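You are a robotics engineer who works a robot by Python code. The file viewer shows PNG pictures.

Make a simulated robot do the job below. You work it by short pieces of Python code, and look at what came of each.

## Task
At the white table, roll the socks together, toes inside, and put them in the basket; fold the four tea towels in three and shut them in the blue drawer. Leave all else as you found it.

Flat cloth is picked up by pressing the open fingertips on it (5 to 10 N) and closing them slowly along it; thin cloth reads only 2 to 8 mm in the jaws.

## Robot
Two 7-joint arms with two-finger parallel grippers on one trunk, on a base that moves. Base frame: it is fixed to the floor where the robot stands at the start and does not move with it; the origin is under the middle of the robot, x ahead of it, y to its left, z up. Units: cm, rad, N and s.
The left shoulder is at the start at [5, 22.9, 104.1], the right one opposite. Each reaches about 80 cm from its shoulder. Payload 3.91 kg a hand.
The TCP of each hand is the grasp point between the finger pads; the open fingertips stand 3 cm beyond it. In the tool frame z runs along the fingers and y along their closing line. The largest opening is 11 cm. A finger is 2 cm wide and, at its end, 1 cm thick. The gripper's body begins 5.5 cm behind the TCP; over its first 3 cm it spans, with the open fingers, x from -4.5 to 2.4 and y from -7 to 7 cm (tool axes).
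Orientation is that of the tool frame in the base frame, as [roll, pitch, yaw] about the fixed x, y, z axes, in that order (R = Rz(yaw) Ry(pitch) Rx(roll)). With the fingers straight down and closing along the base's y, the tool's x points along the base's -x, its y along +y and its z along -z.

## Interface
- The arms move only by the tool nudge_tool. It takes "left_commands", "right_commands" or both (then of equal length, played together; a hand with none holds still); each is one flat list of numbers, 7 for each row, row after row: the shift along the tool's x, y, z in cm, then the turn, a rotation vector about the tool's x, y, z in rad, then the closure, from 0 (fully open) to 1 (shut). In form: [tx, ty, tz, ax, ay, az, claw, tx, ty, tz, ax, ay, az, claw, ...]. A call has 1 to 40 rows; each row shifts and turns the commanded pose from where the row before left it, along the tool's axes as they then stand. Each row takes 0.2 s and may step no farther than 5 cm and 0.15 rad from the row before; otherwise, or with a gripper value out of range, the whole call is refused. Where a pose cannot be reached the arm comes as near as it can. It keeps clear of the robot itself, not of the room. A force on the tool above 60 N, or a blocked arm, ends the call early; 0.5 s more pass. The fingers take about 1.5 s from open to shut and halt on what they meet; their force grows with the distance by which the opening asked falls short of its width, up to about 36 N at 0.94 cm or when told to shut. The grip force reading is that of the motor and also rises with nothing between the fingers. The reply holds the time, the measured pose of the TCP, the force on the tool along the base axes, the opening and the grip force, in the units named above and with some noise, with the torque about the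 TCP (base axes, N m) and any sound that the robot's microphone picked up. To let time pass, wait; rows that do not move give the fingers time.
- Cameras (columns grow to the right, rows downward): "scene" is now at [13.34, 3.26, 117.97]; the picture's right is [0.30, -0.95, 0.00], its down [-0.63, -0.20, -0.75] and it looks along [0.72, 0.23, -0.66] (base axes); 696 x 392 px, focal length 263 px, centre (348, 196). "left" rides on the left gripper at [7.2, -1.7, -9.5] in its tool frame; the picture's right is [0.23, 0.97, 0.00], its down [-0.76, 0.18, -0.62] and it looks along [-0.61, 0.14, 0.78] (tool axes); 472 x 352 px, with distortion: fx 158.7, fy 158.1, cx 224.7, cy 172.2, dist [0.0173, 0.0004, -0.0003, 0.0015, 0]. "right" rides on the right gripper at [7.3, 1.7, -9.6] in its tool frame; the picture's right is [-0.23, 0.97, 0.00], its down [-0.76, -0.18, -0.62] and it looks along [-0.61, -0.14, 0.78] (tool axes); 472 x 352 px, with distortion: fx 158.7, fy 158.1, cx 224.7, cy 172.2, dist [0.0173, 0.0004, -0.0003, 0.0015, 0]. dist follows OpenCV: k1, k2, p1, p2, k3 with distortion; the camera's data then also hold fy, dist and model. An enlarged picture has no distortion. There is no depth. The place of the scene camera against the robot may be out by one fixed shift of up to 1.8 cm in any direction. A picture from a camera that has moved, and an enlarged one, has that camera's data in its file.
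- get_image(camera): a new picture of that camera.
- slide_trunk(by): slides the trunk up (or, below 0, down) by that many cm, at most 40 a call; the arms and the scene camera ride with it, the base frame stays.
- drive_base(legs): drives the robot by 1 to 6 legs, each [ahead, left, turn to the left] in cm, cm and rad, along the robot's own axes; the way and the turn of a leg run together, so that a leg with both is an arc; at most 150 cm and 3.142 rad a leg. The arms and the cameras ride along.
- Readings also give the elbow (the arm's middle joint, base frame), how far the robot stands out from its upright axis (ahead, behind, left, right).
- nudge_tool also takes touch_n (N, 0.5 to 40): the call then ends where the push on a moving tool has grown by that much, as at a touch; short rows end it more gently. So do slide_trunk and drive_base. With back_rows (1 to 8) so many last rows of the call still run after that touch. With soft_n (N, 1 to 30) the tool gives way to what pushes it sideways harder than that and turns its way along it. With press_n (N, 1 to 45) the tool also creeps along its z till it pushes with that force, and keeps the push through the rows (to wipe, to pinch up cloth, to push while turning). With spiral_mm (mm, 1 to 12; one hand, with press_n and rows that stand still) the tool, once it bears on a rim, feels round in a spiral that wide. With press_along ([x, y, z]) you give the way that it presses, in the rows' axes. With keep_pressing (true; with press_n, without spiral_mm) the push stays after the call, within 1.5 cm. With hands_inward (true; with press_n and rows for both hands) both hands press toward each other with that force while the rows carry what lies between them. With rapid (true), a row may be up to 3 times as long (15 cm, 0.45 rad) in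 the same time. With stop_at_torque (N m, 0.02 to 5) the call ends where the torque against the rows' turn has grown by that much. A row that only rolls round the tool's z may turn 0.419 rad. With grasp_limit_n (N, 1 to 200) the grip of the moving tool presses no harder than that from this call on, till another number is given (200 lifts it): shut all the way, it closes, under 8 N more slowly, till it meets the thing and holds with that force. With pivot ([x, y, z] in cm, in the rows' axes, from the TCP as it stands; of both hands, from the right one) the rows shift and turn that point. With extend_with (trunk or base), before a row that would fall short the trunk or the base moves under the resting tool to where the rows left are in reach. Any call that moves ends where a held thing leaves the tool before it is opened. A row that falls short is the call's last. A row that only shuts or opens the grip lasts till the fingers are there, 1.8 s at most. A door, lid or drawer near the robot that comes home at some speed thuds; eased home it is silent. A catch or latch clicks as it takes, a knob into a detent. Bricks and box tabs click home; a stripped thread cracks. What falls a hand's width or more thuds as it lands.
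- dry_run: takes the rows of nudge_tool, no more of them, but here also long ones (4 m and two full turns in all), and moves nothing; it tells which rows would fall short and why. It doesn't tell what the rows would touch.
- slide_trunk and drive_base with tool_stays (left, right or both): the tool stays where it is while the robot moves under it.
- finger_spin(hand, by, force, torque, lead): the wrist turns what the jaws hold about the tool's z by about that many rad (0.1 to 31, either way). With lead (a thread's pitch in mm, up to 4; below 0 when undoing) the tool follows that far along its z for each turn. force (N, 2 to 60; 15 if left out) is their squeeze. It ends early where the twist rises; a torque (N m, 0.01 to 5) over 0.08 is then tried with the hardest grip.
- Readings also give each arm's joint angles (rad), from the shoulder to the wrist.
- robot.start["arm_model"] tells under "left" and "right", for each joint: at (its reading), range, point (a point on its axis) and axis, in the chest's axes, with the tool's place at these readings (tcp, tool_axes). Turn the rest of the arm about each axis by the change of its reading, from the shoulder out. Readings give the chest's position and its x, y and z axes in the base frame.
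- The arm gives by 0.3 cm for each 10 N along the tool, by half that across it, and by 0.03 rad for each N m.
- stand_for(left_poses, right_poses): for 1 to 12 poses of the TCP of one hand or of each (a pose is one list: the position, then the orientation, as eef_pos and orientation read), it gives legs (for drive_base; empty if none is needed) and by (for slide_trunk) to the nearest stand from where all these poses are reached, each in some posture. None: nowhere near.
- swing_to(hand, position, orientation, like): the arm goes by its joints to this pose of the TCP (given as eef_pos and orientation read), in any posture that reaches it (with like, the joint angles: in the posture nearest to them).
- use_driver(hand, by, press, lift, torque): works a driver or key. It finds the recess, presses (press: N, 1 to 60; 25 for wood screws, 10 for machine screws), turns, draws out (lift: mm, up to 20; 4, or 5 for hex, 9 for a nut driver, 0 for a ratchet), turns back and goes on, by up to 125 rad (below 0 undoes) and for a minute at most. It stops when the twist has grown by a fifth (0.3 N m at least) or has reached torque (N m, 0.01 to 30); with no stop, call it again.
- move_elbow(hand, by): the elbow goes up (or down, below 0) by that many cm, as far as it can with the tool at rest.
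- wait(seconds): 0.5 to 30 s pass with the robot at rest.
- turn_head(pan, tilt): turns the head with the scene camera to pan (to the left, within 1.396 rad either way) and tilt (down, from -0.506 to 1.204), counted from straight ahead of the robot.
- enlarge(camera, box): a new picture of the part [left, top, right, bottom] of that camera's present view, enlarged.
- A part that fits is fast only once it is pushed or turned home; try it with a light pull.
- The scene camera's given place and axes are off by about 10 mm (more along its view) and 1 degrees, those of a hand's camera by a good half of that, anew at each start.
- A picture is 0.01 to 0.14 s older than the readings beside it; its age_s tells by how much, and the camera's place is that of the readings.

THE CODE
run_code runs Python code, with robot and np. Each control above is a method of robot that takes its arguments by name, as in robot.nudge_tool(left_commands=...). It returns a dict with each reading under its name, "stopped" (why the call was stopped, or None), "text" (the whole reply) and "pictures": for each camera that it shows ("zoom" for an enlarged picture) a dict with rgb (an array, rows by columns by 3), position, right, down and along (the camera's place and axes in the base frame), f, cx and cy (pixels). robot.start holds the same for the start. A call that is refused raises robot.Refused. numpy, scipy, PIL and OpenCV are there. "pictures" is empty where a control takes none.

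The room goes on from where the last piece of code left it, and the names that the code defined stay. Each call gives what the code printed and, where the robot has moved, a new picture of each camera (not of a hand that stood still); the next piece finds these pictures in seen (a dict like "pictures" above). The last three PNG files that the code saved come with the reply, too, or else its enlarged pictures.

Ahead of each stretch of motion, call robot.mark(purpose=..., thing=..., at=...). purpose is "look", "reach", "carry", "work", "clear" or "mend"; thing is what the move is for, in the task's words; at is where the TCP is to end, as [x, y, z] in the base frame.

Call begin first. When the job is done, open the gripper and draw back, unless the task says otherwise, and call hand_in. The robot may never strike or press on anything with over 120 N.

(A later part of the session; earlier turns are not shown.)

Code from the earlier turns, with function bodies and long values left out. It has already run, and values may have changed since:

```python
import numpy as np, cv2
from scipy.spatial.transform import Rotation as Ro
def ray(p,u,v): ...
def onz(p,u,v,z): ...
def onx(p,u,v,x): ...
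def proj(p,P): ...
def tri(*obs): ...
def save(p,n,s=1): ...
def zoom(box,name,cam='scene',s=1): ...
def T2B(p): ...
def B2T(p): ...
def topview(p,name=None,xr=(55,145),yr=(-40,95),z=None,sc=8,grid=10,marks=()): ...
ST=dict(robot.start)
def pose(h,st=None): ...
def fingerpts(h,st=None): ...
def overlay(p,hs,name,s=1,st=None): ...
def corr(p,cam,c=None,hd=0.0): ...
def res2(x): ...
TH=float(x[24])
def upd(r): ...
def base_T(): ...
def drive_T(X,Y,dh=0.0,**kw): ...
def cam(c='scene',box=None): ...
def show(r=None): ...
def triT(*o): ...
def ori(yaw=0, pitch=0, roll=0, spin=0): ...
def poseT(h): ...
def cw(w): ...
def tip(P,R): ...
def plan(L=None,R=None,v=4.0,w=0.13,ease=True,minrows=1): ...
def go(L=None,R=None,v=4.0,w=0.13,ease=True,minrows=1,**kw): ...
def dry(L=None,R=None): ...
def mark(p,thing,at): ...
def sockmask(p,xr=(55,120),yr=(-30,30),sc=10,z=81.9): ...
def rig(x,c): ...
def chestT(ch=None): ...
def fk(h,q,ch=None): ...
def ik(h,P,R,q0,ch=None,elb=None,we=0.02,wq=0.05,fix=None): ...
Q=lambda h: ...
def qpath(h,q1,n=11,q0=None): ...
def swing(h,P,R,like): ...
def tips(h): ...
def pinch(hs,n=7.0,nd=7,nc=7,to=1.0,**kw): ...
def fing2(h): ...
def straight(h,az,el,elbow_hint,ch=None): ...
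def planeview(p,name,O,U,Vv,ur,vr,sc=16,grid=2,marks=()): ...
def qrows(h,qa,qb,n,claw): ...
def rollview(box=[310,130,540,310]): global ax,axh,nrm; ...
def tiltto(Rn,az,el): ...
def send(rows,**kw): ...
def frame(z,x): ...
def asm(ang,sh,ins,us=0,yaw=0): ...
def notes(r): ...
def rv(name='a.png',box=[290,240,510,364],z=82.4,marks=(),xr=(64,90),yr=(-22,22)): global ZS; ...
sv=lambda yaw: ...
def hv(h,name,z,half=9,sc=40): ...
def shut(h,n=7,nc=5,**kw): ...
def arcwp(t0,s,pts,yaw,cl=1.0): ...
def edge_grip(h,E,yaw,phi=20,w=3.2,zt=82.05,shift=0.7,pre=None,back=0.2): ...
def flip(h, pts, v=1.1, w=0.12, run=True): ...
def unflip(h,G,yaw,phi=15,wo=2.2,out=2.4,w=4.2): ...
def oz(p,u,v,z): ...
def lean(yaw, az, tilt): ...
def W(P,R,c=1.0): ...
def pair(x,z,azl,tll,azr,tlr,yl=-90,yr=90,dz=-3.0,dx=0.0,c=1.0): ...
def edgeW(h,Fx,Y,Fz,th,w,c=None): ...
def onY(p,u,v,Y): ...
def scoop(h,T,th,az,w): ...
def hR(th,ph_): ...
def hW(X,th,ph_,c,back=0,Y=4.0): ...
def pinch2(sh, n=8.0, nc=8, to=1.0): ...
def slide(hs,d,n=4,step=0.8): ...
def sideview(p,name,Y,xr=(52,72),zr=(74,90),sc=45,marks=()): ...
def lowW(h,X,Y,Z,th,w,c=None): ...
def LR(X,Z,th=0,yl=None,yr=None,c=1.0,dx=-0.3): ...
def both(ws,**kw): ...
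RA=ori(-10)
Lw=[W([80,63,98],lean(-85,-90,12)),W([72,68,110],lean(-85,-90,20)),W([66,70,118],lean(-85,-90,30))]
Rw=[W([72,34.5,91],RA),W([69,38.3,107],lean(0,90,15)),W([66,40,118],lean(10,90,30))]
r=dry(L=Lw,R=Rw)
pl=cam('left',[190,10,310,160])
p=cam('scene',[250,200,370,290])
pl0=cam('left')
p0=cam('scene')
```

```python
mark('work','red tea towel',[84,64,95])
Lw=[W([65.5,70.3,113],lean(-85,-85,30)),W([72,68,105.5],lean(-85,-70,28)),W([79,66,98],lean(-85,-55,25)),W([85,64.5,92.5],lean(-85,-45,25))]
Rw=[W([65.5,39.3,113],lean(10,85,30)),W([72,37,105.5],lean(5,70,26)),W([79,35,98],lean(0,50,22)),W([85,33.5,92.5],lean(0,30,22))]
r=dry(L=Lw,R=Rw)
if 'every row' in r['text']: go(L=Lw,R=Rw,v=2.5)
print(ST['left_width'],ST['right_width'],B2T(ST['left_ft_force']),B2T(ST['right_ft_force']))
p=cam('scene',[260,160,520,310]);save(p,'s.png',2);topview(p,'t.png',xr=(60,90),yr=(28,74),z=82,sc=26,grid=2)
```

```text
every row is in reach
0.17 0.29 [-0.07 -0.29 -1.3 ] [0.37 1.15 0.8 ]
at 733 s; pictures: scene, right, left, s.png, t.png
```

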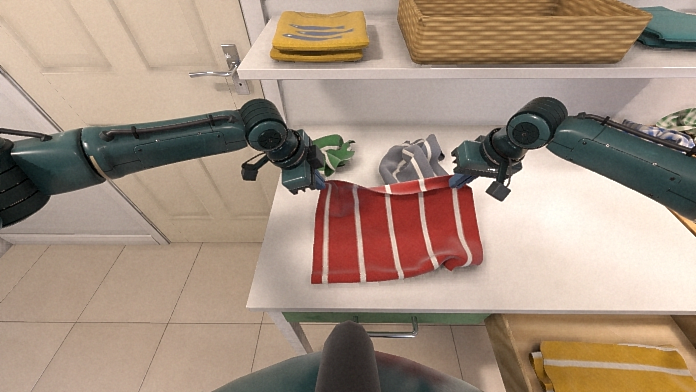

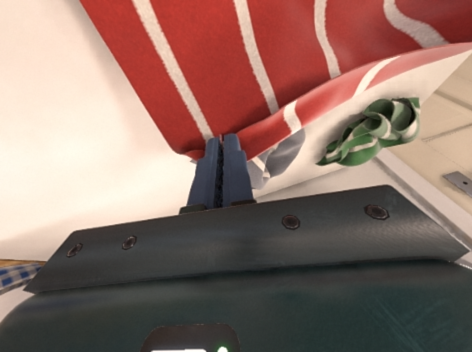

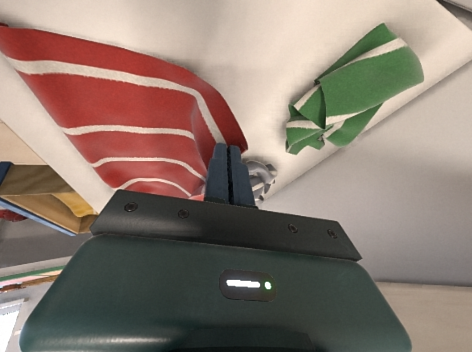

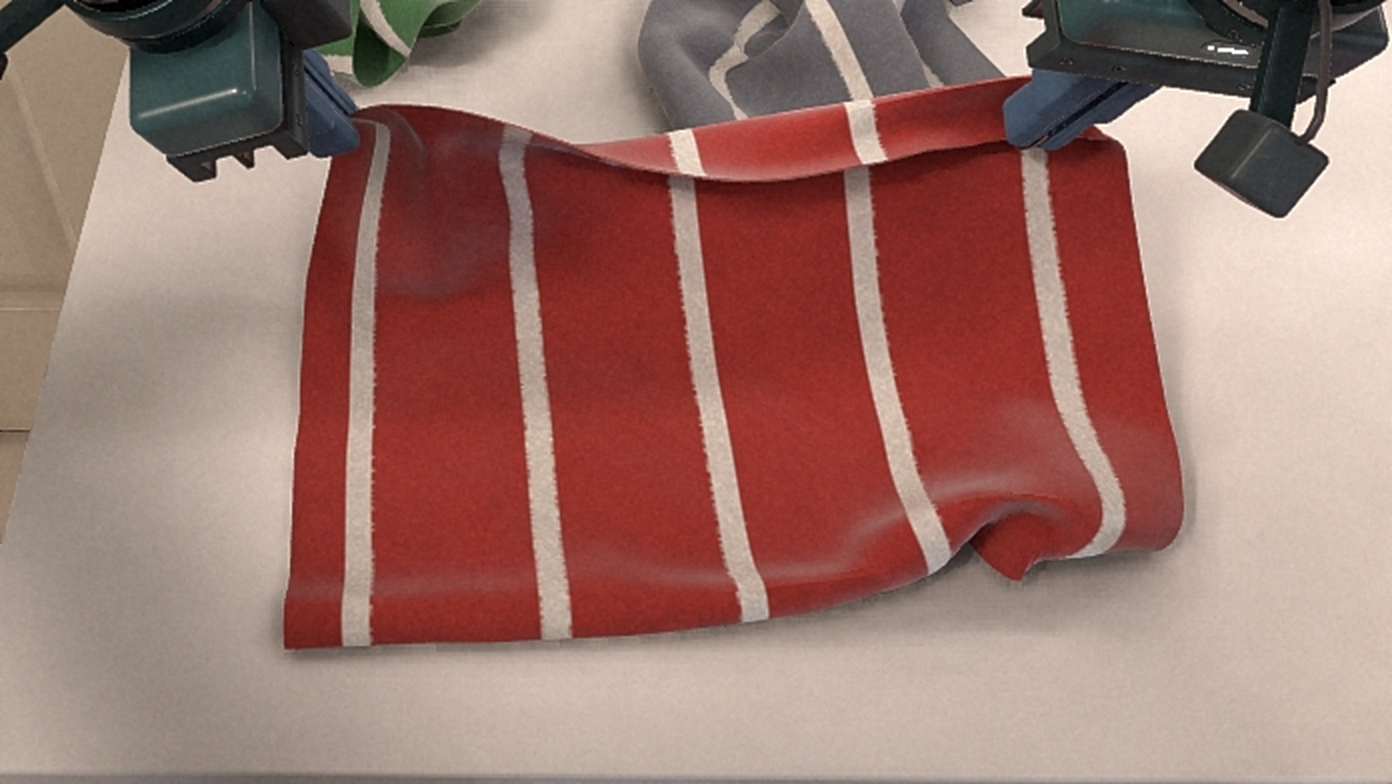

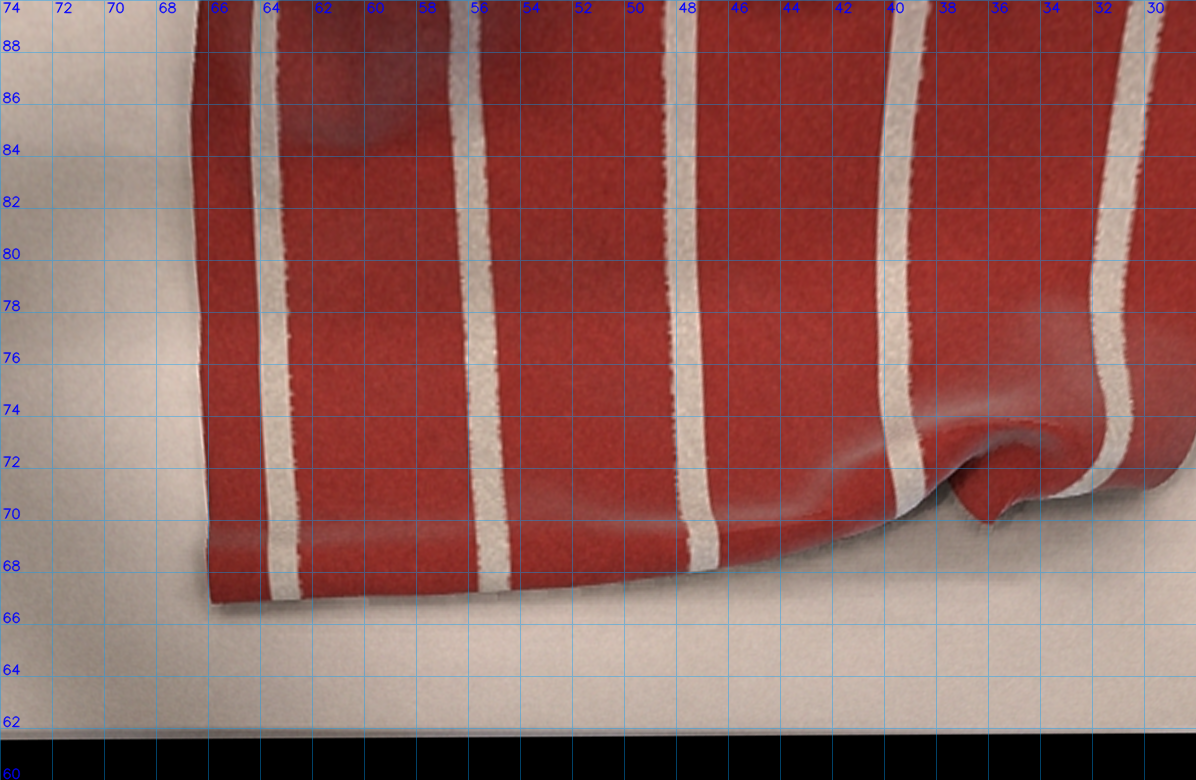

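```python
Rr=lean(0,30,22);RLf=lean(-88,-90,24)
mark('reach','red tea towel',[67.1,62.1,85.2])
go(R=[W([85,33.5,91.5],Rr,cw(3.5))],minrows=4)
Lw=[W([85,65,92],lean(-86,-60,25)),W([85.5,66.5,91.5],RLf),W([85.5,67,91.5],RLf)]
Rw=[W([82,35,96],lean(0,30,15),cw(4.4)),W([69,55,93],lean(0,90,8),cw(4.4)),W([67.1,62.1,85.5],ori(2),cw(4.4))]
r=dry(L=Lw,R=Rw)
if 'every row' in r['text']: go(L=Lw,R=Rw,v=3.5)
hv('right','r.png',82.0,half=7,sc=45);save(cam('right'),'r2.png',2)
```

```text
every row is in reach
at 737 s; pictures: scene, right, left, r.png, r2.png
```

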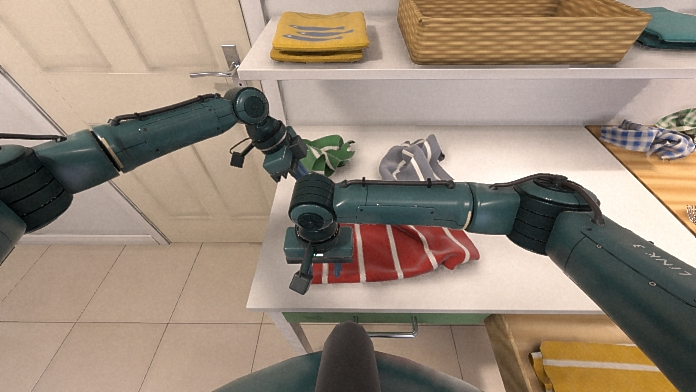

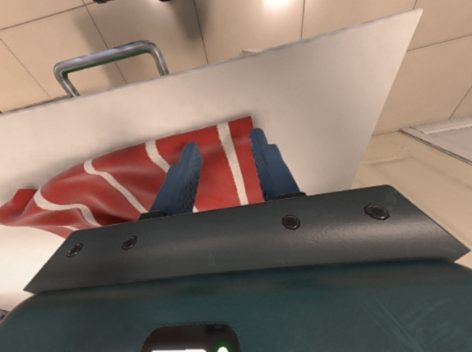

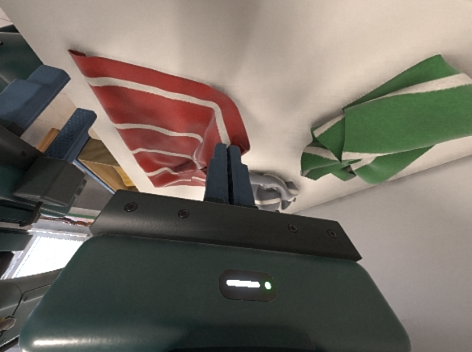

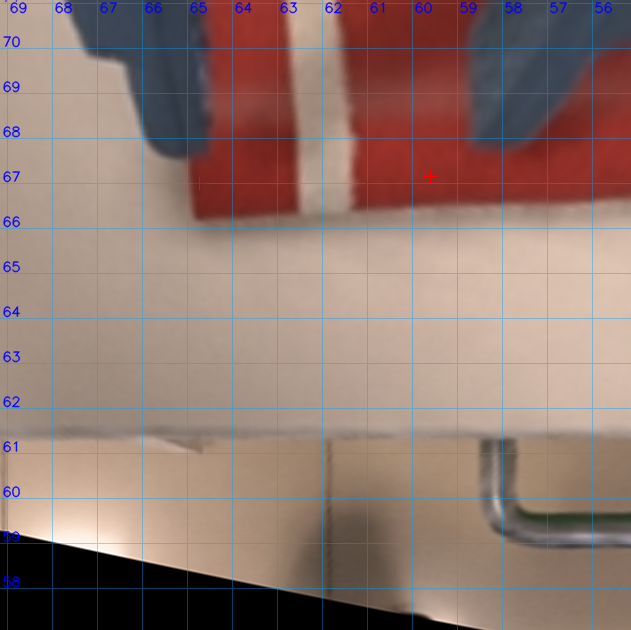

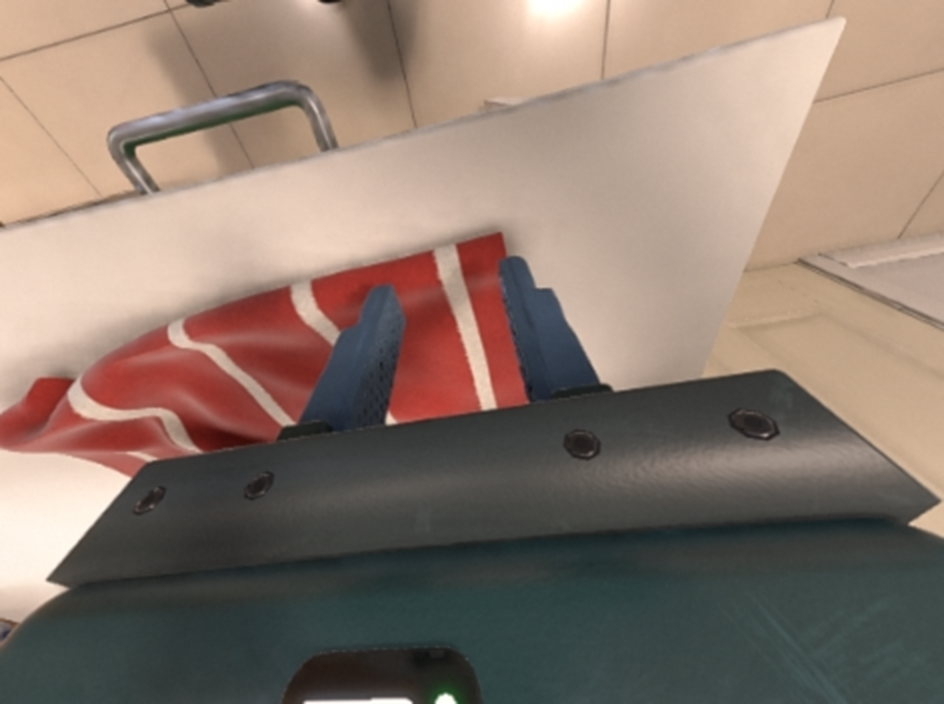

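```python
go(R=[W([67.05,61.8,82.8],ori(2),cw(4.4))],v=1.5)
pinch(['right'],n=8,nd=5,nc=0)
t0=ST['time'];r=pinch2({'right':[0,-0.5,0]},n=8,nc=10);print(ST['time']-t0,r['stopped'])
if ST['right_width']>0.1:
    mark('carry','red tea towel',[66,42,126])
    Lw=[W([85,68,96],RLf),W([79,71,108],lean(-80,-90,24)),W([70,72,119],lean(-70,-90,28)),W([67,71.5,124],lean(-70,-90,30))]
    Rw=[W([66,57,90],ori(15)),W([64,48,105],lean(50,90,12)),W([65,43,118],lean(80,90,25)),W([66.5,42,124],lean(90,90,30))]
    r=dry(L=Lw,R=Rw)
    if 'every row' in r['text']: go(L=Lw,R=Rw,v=3.5)
print(ST['left_width'],ST['right_width'],B2T(ST['left_ft_force']),B2T(ST['right_ft_force']))
upd(robot.wait(seconds=0.8))
p=cam('scene');save(p,'s.png',2);save(np.hstack([cam('left')['rgb'],cam('right')['rgb']]),'h.png',1.5)
```

```text
down right [67.09 61.84 82.07] [ 0.27 -0.17  8.  ]
shut right [67.13 61.46 82.05] [0.66 1.08 7.6 ] 0.38 36.0
4.2000000000000455 None
every row is in reach
0.17 0.38 [-0.27 -1.17 -1.4 ] [0.06 1.12 0.4 ]
at 749 s; pictures: scene, right, left, s.png, h.png
```

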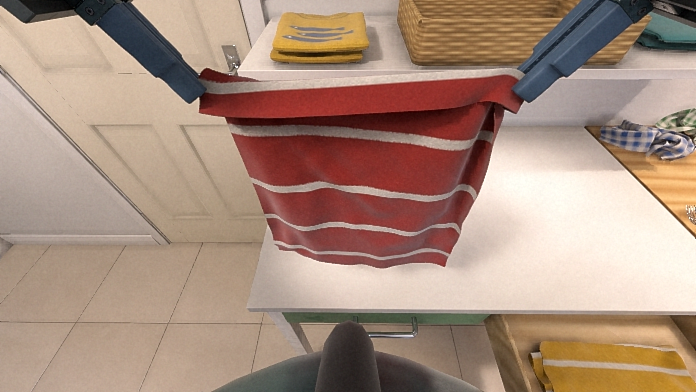

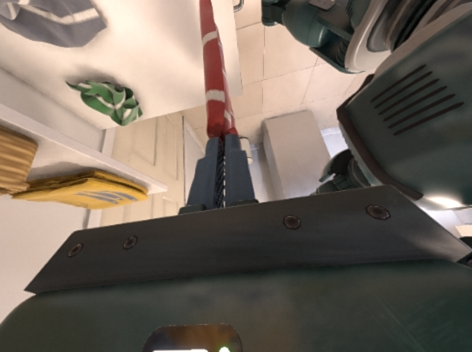

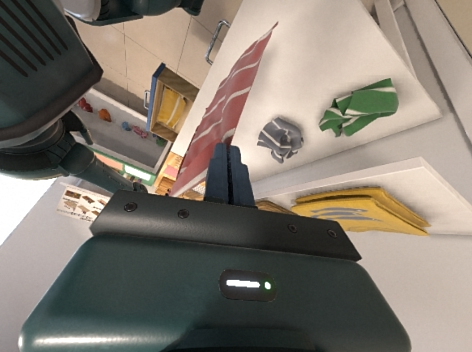

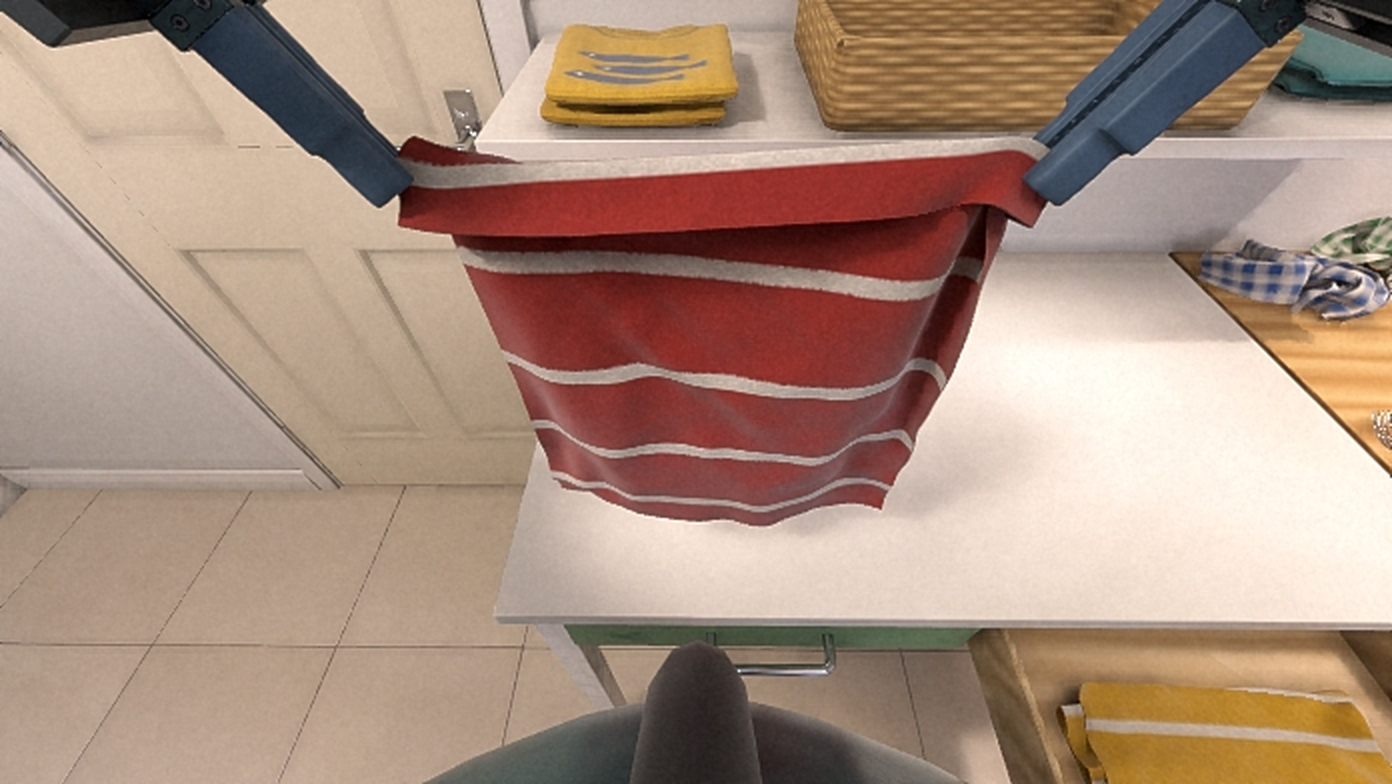

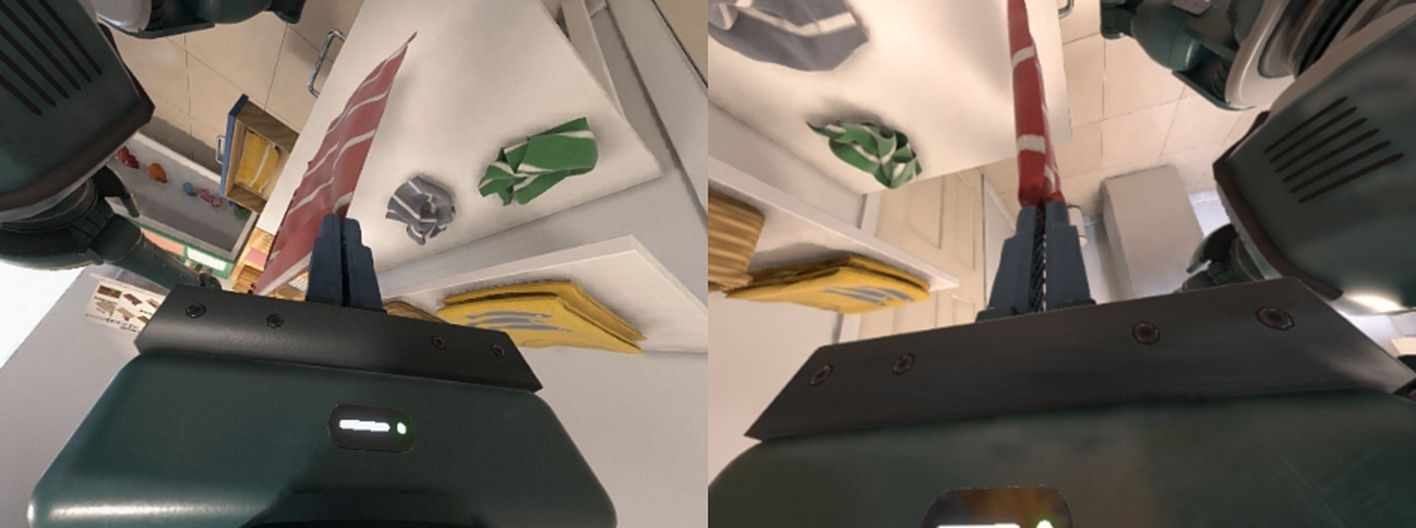

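```python
p=cam('scene',[330,55,560,280]);save(p,'s.png',2);p2=cam('scene',[440,55,560,165]);save(p2,'s2.png',2);pr=cam('right',[170,0,270,160]);save(pr,'r.png',2)
```

```text
at 751 s; pictures: s.png, s2.png, r.png
```

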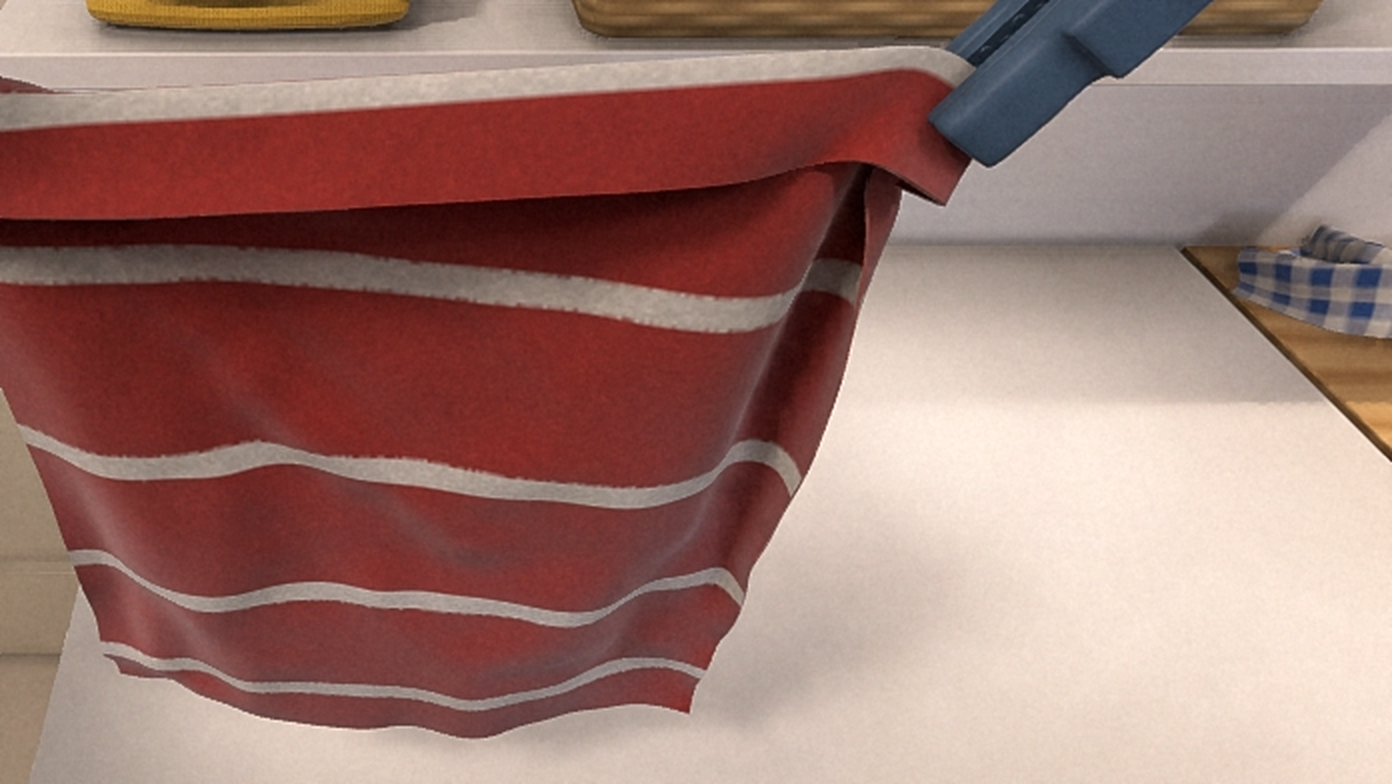

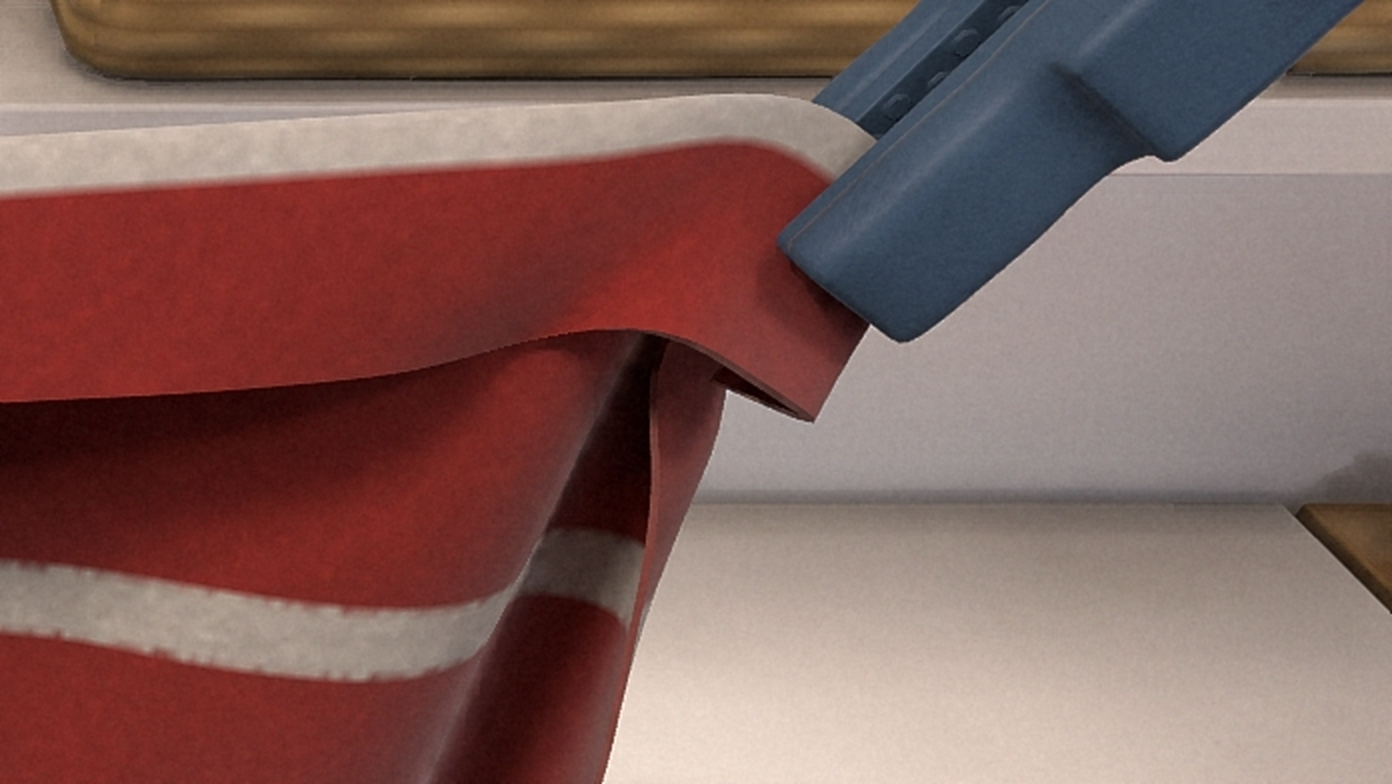

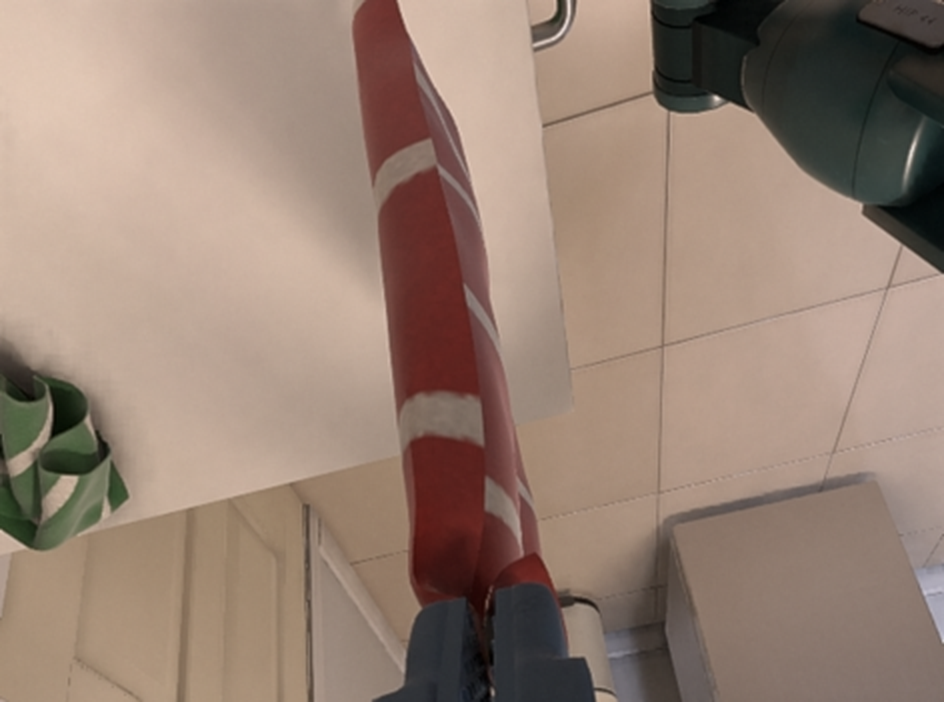

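```python
def drive_path(pts,**kw):
    x_,y_,h_=ST['robot x, y, heading'];legs=[];cur=np.array([x_,y_,0.])
    for (X,Y) in pts:
        tg=T2B([X,Y,0]);d=tg-cur;th=TH-h_
        v=Ro.from_euler('z',-h_-th/2).apply(d);legs.append([float(v[0]),float(v[1]),float(th)]);cur=tg;h_=TH
    r=upd(robot.drive_base(legs=legs,**kw));print('drive',r['stopped'],base_T());return r
mark('carry','red tea towel',[56,-10.5,127])
drive_path([(20,48),(20,3.8)])
show()
p=cam('scene');save(p,'s.png',2)
```

```text
drive None (array([20.72,  4.05]), 0.007369551237153826)
left T [ 56.21  19.41 126.63] z [ 0.   -0.5  -0.87] x [-0.35  0.81 -0.47] w 0.17 g 36.1 F [-0.25 -1.07 -1.4 ] 
   q [ 1.87  0.97 -1.19  1.94  2.22 -1.59 -0.05] elb [ 42.98  51.27 127.9 ]
right T [ 55.82 -12.78 126.41] z [-0.    0.5  -0.87] x [ 0.   -0.87 -0.5 ] w 0.38 g 36.2 F [0.12 1.41 0.2 ] 
   q [ 1.56  0.89 -0.78  1.96  2.11 -1.8  -0.29] elb [ 46.1  -42.22 122.73]
t 756.3 base (array([20.72,  4.05]), 0.007369551237153826) chest 121.49
at 756 s; pictures: scene, right, left, s.png
```

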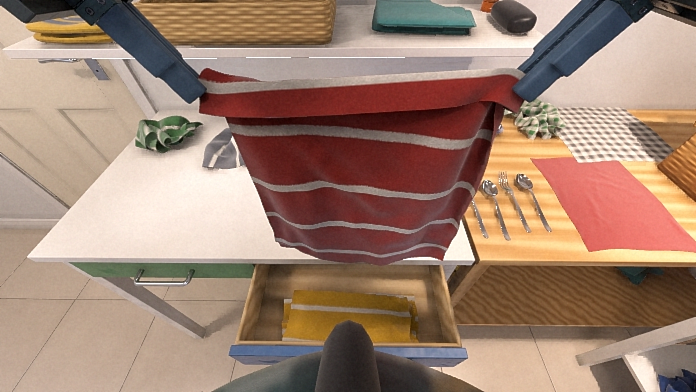

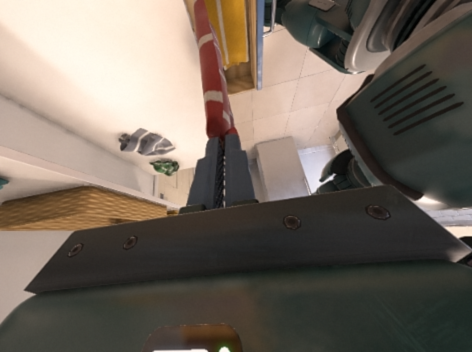

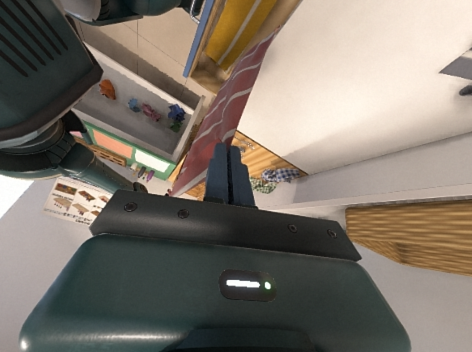

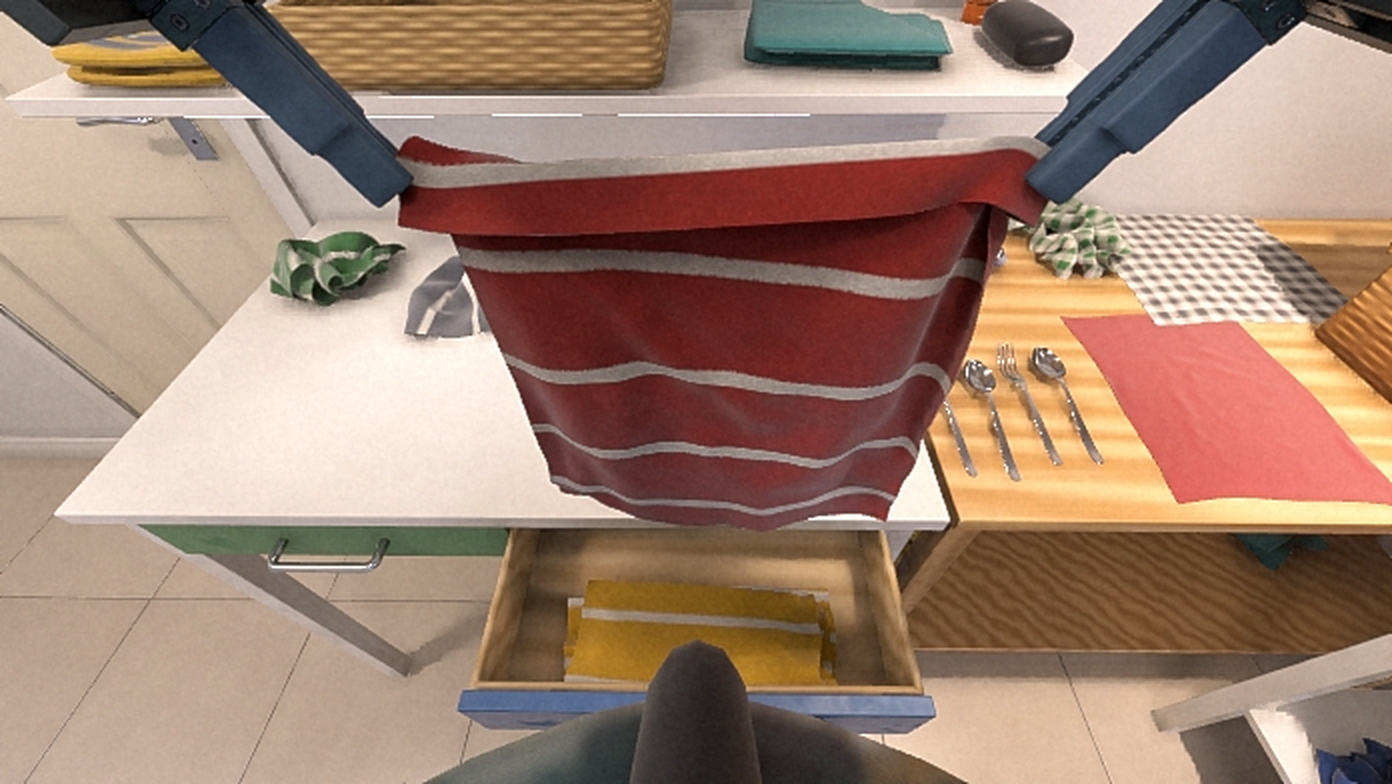

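```python
p=cam('scene',[220,250,480,370]);topview(p,'t.png',xr=(42,66),yr=(-20,30),z=71.8,sc=24,grid=2)
YL,YR=19.4,-10.5
mark('work','red tea towel',[60.3,19.4,112])
Lw=[W([58,19.0,119],lean(-80,-90,15)),W([60.0,YL,113],lean(-90,0,0)),W([60.6,YL,109],lean(-90,0,0))]
Rw=[W([57.7,-10.8,119],lean(90,90,14)),W([59.7,YR,113],lean(90,0,0)),W([60.3,YR,109],lean(90,0,0))]
r=dry(L=Lw,R=Rw)
if 'every row' in r['text']: go(L=Lw,R=Rw,v=2.0)
upd(robot.wait(seconds=0.6))
print(B2T(ST['left_ft_force']),B2T(ST['right_ft_force']))
p=cam('scene',[190,150,520,350]);save(p,'s.png',2);save(np.hstack([cam('left')['rgb'],cam('right')['rgb']]),'h.png',1.5)
```

```text
every row is in reach
[-0.14 -3.25 -0.2 ] [0.26 3.74 0.3 ]
at 760 s; pictures: scene, right, left, t.png, s.png, h.png
```

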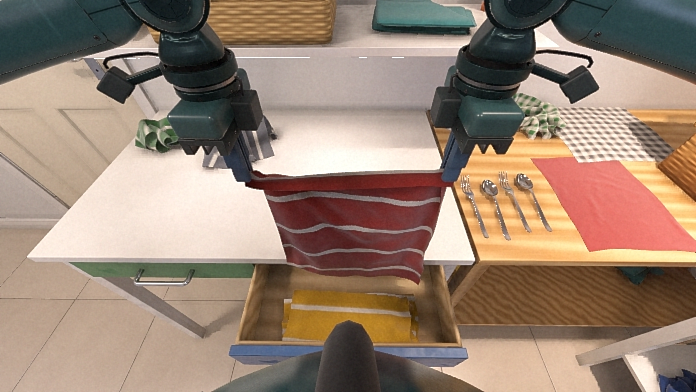

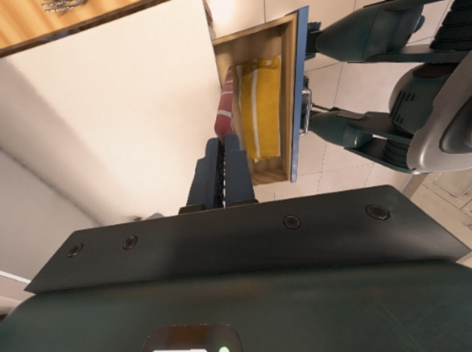

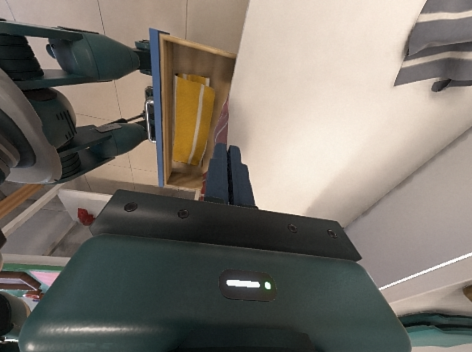

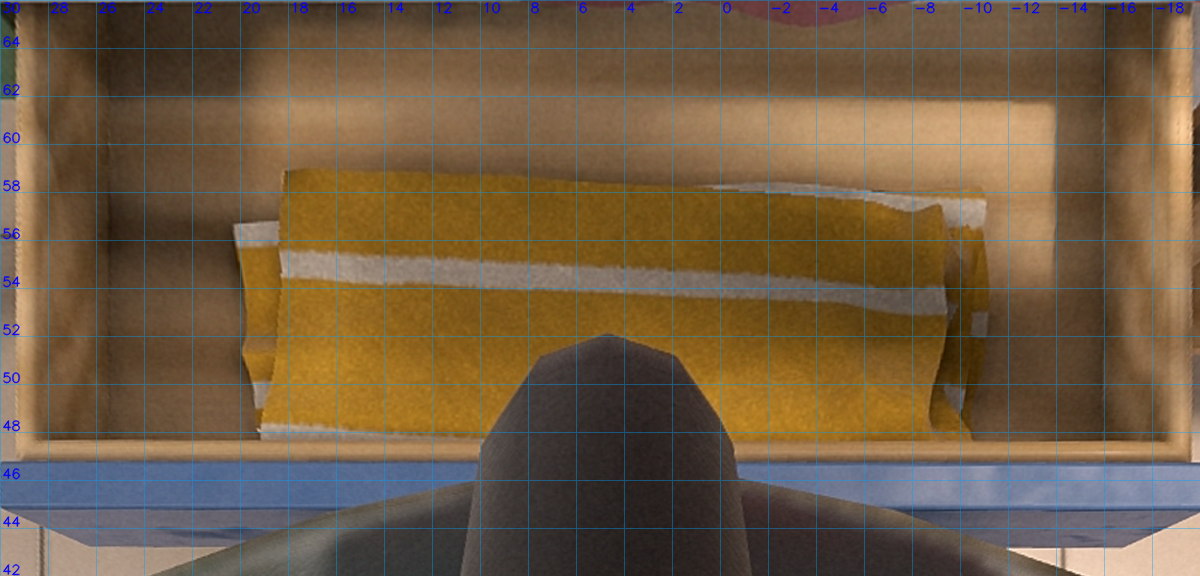

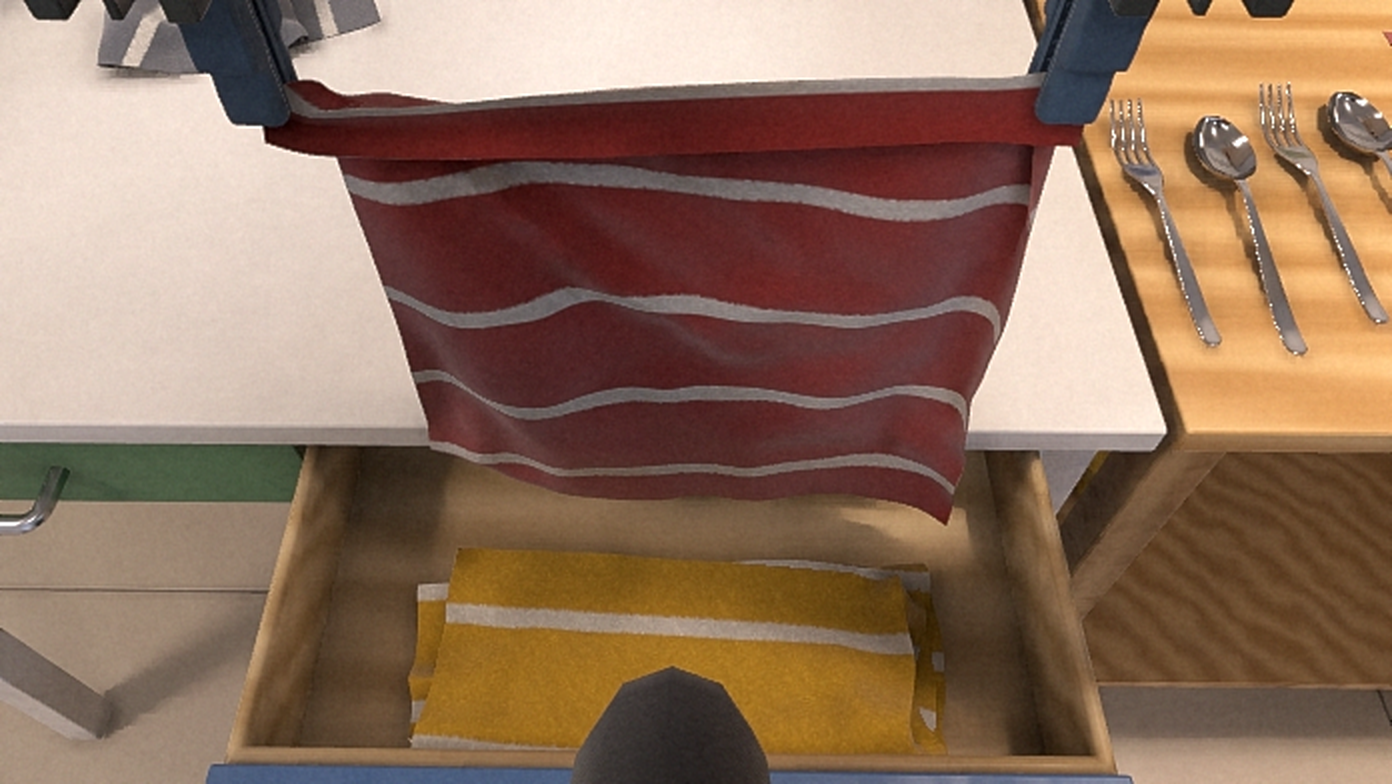

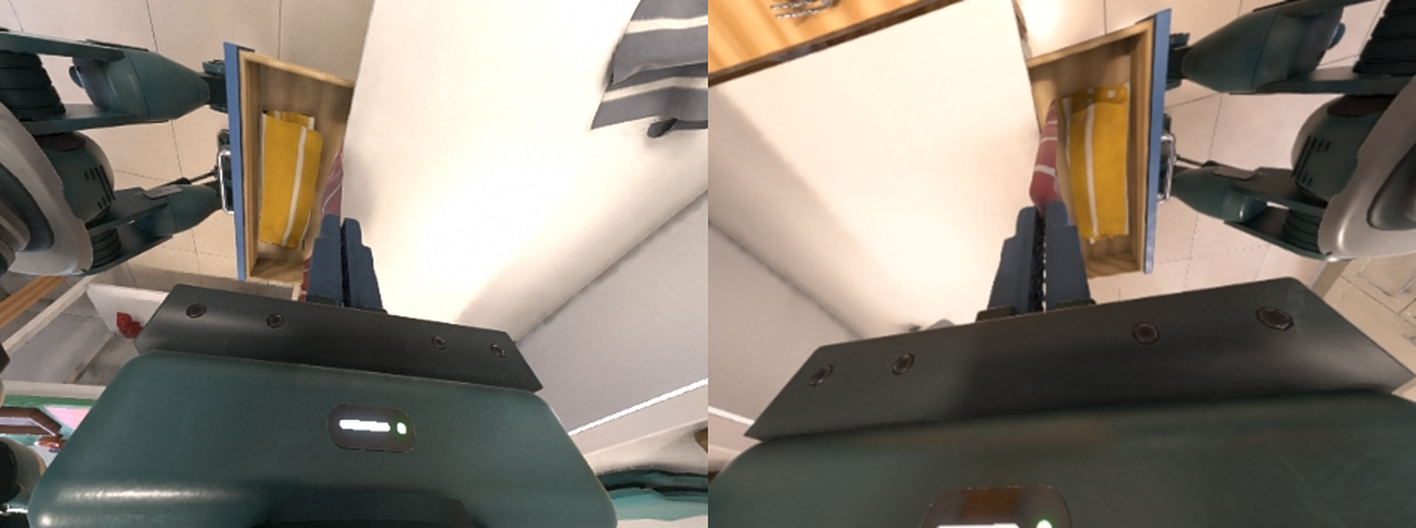

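```python
YL,YR=19.3,-10.3
mark('work','red tea towel',[48.3,19.3,99])
both([LR(60.3,107.2),LR(57.5,105.2),LR(48.3,96.4)],v=1.2)
print(B2T(ST['left_ft_force']),B2T(ST['right_ft_force']))
p=cam('scene',[190,220,520,392]);save(p,'s.png',2);pl=cam('left',[150,50,330,200]);pr=cam('right',[120,30,300,180]);save(np.hstack([pl['rgb'],pr['rgb']]),'h.png',1.5)
```

```text
every row is in reach
[-0.17 -2.94 -0.1 ] [0.48 3.38 0.2 ]
at 765 s; pictures: scene, right, left, s.png, h.png
```

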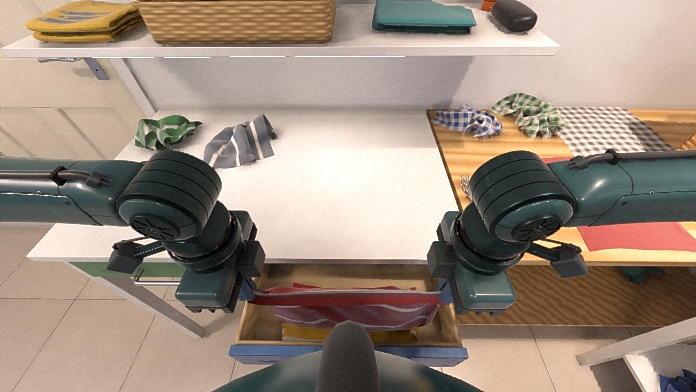

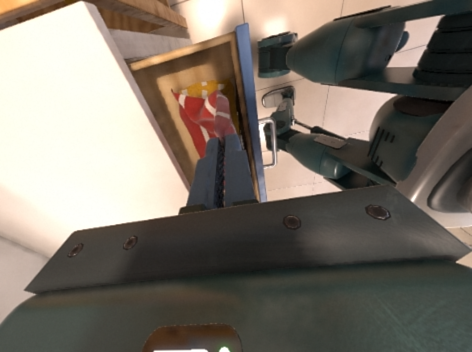

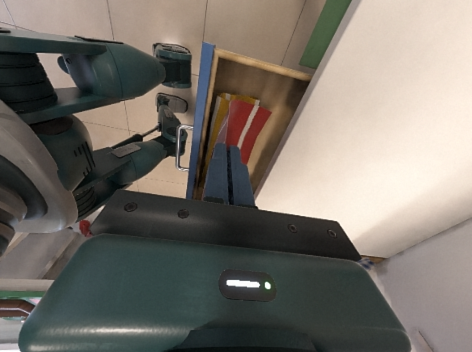

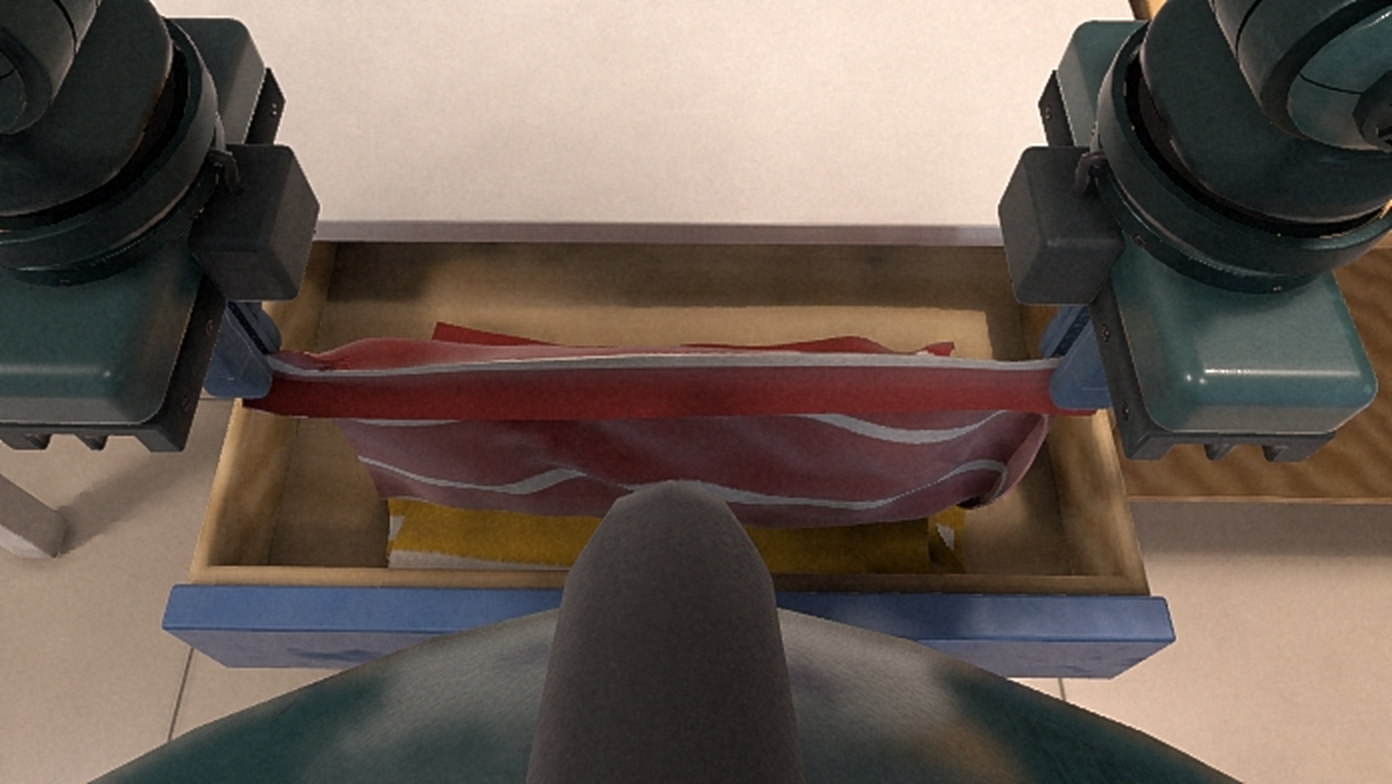

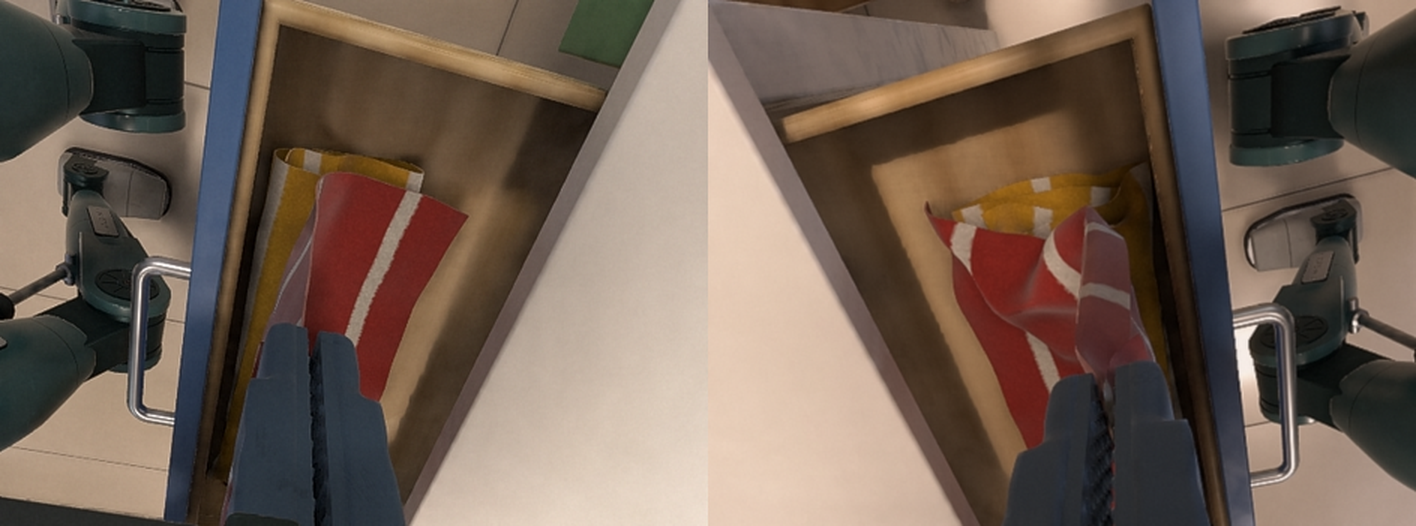

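```python
pr=cam('right',[160,70,250,160]);save(pr,'r.png',2.5)
a=topview(cam('left'),'tl.png',xr=(44,64),yr=(8,26),z=72.2,sc=36,grid=2)
b=topview(cam('right'),'tr.png',xr=(44,64),yr=(-16,2),z=72.2,sc=36,grid=2)
```

```text
at 765 s; pictures: r.png, tl.png, tr.png
```

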